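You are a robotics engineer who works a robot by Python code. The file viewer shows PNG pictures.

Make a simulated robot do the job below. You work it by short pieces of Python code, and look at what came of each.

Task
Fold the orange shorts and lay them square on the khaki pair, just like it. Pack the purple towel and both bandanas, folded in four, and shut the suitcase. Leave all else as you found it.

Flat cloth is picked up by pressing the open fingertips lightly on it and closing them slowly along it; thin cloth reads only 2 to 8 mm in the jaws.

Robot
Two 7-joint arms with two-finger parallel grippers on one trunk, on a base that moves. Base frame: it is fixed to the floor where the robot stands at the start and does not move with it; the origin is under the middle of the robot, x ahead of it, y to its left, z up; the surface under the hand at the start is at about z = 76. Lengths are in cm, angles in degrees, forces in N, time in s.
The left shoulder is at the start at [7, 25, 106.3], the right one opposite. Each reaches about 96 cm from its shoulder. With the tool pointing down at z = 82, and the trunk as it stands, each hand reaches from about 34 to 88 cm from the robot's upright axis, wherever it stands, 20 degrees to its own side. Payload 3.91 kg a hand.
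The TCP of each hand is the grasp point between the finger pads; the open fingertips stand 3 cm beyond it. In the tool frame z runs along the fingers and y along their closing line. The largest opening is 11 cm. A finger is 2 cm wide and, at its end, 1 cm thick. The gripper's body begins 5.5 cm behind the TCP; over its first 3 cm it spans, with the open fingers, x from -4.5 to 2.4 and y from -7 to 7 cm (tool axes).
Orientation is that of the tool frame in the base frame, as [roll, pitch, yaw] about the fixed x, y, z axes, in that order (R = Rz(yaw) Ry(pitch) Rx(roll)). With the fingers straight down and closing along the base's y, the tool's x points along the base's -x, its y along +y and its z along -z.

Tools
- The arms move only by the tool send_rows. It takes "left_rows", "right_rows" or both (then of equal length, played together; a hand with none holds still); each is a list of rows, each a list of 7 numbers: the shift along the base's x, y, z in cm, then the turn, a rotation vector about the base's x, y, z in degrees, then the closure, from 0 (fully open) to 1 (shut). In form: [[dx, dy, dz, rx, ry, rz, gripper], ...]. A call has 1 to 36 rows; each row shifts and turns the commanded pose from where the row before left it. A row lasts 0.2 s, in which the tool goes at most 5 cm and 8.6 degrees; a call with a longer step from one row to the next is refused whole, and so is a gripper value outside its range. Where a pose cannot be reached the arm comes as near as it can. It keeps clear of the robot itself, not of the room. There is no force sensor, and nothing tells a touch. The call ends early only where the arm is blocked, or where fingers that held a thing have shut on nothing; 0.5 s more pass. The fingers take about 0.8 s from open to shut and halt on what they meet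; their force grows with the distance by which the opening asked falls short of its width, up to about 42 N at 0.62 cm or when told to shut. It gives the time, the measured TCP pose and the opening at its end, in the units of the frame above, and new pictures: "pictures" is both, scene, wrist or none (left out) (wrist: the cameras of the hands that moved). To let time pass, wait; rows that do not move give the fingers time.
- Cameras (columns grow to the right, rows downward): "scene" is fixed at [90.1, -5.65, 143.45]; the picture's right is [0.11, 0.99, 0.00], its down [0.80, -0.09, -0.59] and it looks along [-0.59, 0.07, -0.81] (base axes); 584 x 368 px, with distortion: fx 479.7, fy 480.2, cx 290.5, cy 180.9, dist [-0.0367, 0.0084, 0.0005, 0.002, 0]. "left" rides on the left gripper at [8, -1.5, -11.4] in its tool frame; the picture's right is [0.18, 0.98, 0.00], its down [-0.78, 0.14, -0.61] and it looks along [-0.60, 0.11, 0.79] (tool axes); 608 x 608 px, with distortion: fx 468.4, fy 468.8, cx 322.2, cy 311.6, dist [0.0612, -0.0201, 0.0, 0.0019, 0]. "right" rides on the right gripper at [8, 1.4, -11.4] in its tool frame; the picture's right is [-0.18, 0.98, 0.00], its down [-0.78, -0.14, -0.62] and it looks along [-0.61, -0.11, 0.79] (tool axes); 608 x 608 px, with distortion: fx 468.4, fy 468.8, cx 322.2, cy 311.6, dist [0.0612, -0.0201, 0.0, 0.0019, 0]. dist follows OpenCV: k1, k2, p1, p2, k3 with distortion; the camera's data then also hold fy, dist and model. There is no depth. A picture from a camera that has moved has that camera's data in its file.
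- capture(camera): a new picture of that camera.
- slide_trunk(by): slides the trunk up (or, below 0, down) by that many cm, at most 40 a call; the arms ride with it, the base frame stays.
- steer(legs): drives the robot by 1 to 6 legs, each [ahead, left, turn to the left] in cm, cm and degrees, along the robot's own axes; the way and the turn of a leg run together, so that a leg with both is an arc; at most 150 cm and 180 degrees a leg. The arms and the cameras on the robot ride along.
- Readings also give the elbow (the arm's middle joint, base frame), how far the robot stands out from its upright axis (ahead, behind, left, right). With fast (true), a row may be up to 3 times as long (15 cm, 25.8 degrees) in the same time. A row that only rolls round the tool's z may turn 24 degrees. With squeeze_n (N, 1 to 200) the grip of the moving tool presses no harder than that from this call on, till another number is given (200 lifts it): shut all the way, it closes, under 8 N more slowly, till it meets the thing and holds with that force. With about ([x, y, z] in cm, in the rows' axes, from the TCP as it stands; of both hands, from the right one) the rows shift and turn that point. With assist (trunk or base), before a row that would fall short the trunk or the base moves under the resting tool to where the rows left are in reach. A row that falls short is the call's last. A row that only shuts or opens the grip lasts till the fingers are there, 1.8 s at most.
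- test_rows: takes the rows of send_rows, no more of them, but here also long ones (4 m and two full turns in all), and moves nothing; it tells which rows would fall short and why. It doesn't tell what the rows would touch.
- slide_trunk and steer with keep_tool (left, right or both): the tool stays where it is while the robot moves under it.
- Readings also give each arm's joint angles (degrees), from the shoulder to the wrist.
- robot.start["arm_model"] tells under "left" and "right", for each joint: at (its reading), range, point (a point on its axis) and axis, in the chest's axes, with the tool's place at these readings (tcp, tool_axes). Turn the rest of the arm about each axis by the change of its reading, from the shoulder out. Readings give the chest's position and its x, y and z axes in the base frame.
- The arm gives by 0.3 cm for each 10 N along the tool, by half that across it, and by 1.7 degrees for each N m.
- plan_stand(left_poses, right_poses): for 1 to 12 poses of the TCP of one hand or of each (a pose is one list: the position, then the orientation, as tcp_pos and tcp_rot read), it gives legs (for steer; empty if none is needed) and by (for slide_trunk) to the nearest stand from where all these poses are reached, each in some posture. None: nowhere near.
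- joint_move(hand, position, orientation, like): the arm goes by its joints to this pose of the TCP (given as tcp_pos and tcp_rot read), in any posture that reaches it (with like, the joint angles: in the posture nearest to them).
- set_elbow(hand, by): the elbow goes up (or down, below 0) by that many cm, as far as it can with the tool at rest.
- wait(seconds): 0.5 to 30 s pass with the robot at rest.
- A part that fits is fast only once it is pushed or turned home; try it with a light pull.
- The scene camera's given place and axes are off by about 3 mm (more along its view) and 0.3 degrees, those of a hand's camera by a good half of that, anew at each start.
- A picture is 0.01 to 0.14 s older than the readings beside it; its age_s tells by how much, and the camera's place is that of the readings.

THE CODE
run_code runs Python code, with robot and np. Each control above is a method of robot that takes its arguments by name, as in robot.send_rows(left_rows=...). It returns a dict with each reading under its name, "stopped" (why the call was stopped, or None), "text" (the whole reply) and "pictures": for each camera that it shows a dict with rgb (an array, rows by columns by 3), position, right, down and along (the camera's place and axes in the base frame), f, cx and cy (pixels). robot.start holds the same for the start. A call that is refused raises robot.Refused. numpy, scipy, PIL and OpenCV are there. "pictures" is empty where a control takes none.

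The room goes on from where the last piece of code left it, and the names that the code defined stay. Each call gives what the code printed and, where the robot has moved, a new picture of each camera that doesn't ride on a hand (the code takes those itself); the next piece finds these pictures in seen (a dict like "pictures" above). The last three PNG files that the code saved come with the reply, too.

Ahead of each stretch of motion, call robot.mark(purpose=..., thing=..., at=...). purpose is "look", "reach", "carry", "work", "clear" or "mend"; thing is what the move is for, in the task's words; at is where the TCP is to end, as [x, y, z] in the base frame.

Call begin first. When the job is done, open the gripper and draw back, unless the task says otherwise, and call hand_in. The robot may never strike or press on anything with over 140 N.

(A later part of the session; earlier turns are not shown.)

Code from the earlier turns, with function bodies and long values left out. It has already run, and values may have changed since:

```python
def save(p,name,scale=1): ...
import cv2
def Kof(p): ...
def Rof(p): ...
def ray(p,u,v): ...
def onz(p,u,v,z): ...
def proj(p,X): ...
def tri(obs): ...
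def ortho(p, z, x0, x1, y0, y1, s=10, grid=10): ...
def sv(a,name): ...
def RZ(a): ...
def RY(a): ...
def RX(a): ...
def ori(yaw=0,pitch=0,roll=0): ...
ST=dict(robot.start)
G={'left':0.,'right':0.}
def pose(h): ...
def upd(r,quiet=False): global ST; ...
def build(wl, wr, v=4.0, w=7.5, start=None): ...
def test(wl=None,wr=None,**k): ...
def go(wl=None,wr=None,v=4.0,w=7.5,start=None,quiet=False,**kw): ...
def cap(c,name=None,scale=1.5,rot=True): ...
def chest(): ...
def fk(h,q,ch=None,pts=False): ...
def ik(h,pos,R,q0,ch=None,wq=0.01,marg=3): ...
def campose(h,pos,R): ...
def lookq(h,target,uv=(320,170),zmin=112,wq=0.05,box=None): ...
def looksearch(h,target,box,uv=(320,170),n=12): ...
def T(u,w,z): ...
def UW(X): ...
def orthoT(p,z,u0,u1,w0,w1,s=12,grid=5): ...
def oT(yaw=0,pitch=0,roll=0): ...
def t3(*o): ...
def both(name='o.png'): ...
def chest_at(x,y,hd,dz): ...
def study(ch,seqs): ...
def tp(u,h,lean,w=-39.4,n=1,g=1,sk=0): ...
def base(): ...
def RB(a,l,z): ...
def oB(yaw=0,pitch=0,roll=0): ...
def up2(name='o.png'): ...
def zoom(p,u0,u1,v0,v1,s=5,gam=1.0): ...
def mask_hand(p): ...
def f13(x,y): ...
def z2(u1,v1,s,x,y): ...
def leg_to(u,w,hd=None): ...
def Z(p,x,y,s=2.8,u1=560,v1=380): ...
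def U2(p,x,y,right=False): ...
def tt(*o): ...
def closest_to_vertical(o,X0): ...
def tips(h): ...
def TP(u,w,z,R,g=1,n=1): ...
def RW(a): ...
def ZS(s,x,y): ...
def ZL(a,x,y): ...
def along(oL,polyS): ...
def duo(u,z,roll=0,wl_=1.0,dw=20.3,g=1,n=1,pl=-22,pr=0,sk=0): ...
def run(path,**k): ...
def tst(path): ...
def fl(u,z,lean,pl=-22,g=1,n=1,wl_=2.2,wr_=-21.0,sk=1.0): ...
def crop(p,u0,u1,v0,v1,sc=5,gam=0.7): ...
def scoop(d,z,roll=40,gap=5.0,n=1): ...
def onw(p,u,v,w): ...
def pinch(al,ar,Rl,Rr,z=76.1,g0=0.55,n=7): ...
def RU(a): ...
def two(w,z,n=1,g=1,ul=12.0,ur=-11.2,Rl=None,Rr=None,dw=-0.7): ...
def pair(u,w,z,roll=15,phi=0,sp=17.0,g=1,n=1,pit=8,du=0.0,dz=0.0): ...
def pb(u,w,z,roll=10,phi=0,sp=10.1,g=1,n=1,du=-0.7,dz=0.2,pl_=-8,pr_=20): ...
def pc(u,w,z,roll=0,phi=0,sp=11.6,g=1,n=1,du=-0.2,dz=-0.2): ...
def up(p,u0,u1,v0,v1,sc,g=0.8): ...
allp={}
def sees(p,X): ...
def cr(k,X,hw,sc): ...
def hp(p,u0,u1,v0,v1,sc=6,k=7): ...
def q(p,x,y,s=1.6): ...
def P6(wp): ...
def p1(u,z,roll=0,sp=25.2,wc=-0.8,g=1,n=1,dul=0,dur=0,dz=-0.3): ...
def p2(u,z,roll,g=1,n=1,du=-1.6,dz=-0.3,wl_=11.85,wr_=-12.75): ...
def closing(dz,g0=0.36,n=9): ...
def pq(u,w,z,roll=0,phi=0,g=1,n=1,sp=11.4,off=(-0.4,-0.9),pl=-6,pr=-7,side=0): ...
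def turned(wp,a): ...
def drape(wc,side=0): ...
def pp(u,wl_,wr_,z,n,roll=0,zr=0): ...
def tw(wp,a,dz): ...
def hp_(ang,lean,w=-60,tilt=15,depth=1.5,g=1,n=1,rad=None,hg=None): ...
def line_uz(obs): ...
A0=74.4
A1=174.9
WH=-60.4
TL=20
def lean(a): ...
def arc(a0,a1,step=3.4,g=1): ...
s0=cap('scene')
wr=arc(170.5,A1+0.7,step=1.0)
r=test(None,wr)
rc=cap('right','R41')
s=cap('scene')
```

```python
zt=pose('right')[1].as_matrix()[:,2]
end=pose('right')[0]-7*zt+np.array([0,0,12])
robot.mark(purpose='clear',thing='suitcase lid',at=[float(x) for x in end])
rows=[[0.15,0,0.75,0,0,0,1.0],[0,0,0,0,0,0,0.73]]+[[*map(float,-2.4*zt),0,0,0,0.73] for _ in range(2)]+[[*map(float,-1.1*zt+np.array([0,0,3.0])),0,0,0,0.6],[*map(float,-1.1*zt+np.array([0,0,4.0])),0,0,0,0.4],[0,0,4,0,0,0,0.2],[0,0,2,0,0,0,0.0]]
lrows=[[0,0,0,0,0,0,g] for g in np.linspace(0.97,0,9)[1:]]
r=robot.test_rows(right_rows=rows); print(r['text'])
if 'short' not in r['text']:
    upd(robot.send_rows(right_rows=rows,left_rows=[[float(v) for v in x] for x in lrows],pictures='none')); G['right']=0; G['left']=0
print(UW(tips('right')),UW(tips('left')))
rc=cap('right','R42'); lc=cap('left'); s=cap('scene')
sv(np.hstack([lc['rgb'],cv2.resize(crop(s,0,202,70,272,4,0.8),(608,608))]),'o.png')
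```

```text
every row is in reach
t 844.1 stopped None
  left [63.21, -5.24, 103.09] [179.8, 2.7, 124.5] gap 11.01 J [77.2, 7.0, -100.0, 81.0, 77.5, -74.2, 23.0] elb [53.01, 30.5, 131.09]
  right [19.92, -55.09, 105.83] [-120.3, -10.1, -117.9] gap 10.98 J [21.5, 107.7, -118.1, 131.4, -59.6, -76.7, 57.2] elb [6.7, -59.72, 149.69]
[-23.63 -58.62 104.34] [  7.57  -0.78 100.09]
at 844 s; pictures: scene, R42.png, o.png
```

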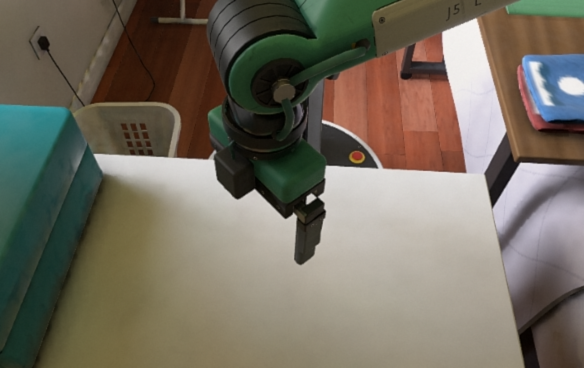

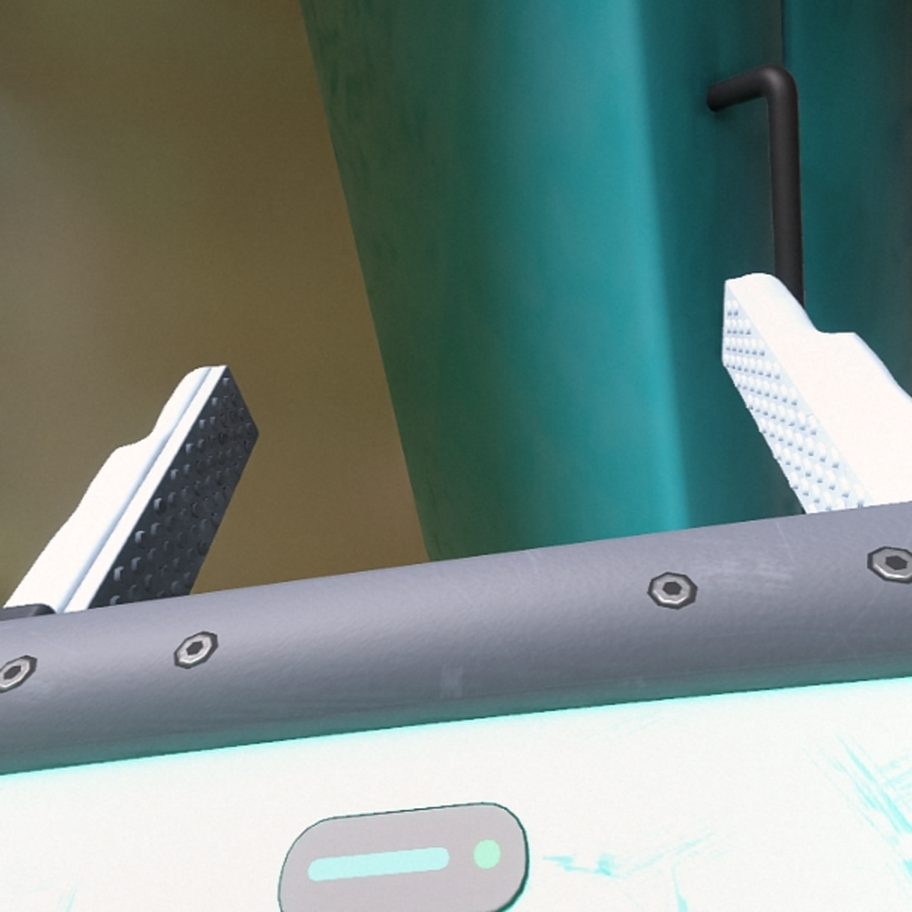

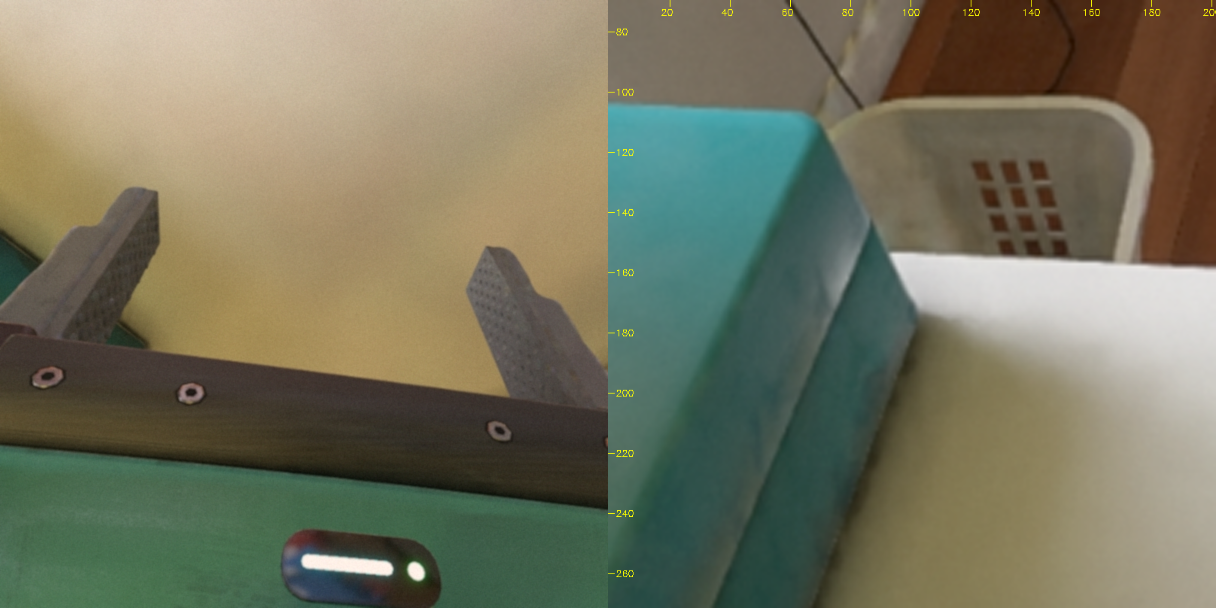

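```python
wl=[TP(0,20,108,oT(-110,-10,0),0,1),TP(-32,48,116,oT(-190,-38,0),0,1)]
r=test(wl,None)
if 'short' not in r['text']:
    robot.mark(purpose='look',thing='other laundry on the side table',at=[float(x) for x in wl[-1][0]])
    go(wl,None,v=4.8,w=8.3)
    p=cap('left','L43',1.5)
    sv(np.hstack([orthoT(p,82,-145,-85,35,110,s=10,grid=10),orthoT(allp['R18'],82,-145,-85,35,110,s=10,grid=10)]),'o.png')
```

```text
21 rows: every row is in reach
t 848.8 stopped None
  left [35.08, 49.35, 118.43] [179.7, 38.2, -20.6] gap 11.01 J [87.1, 89.0, -99.5, 129.4, 97.2, -115.6, -155.6] elb [17.89, 68.6, 139.8]
  right [19.83, -55.0, 105.94] [-120.3, -10.2, -117.9] gap 10.98 J [21.5, 107.8, -117.9, 131.2, -59.4, -76.3, 57.3] elb [6.7, -59.72, 149.69]
at 849 s; pictures: scene, L43.png, o.png
```

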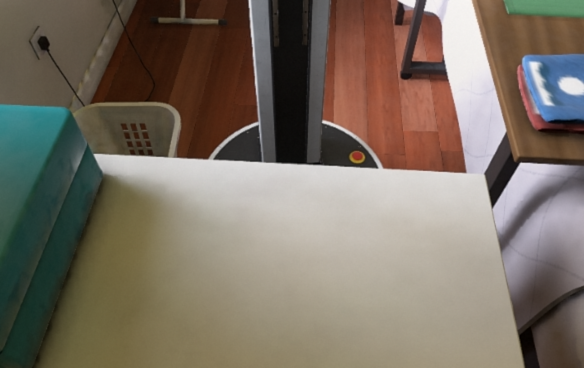

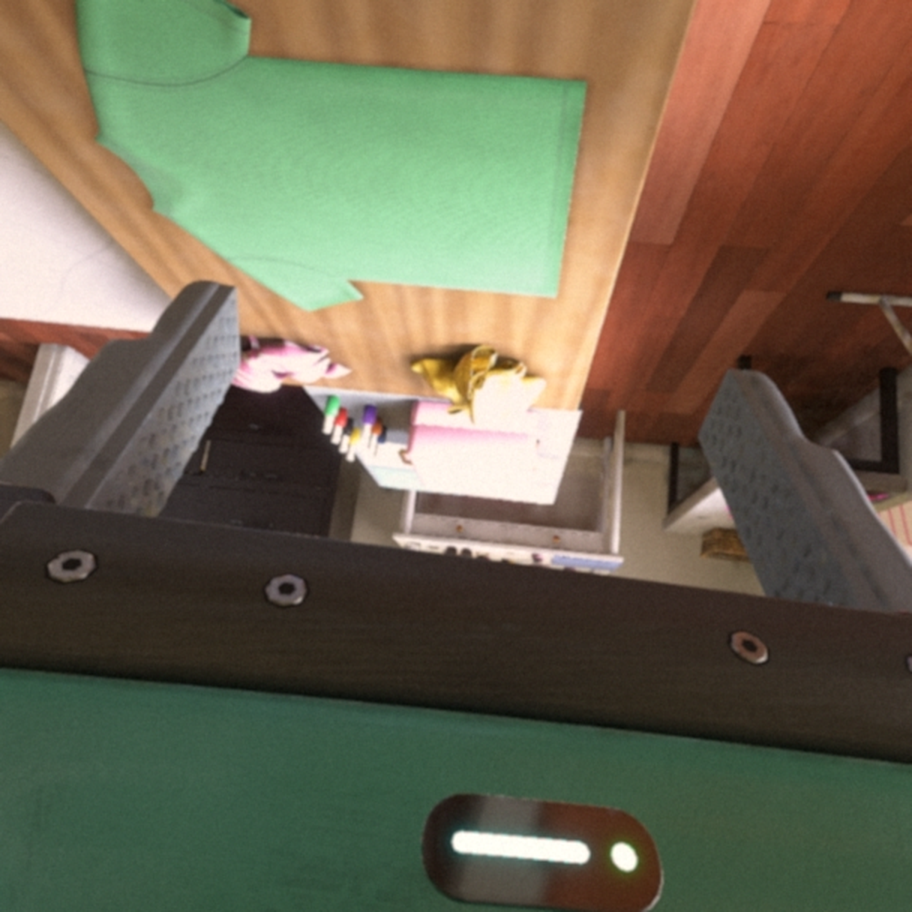

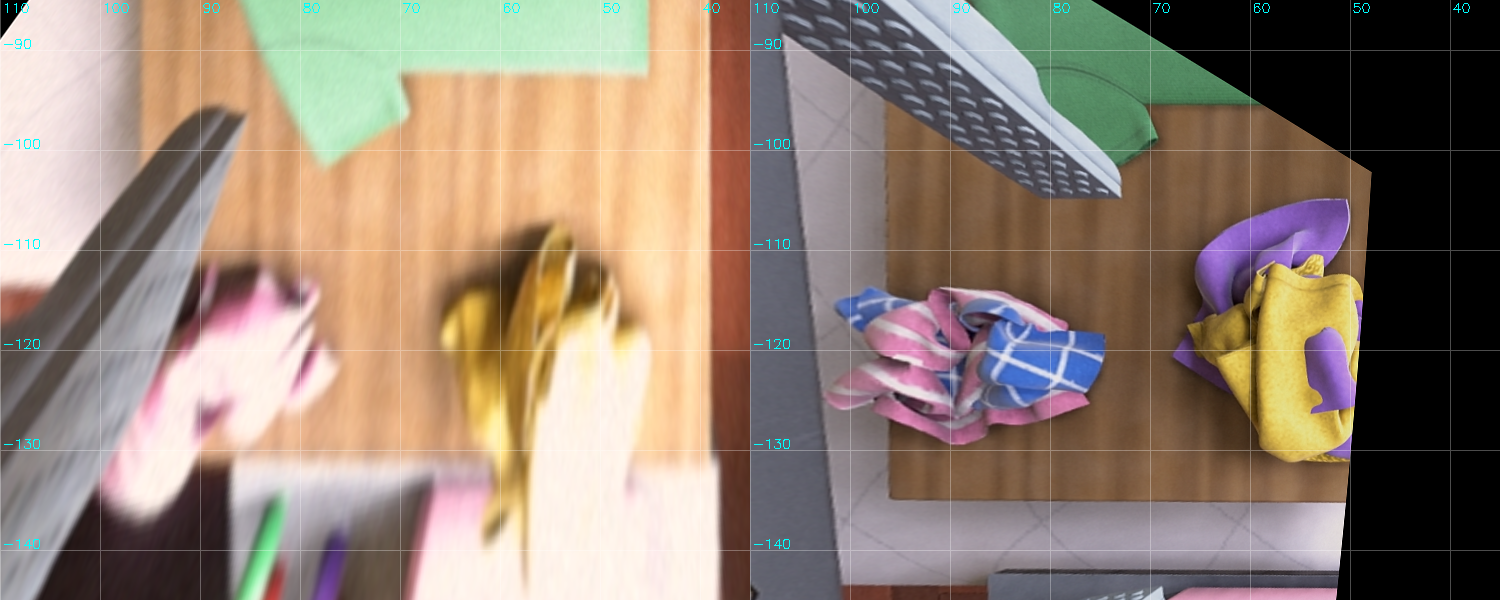

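Request:
hand_in()

```text
Handed in.
```

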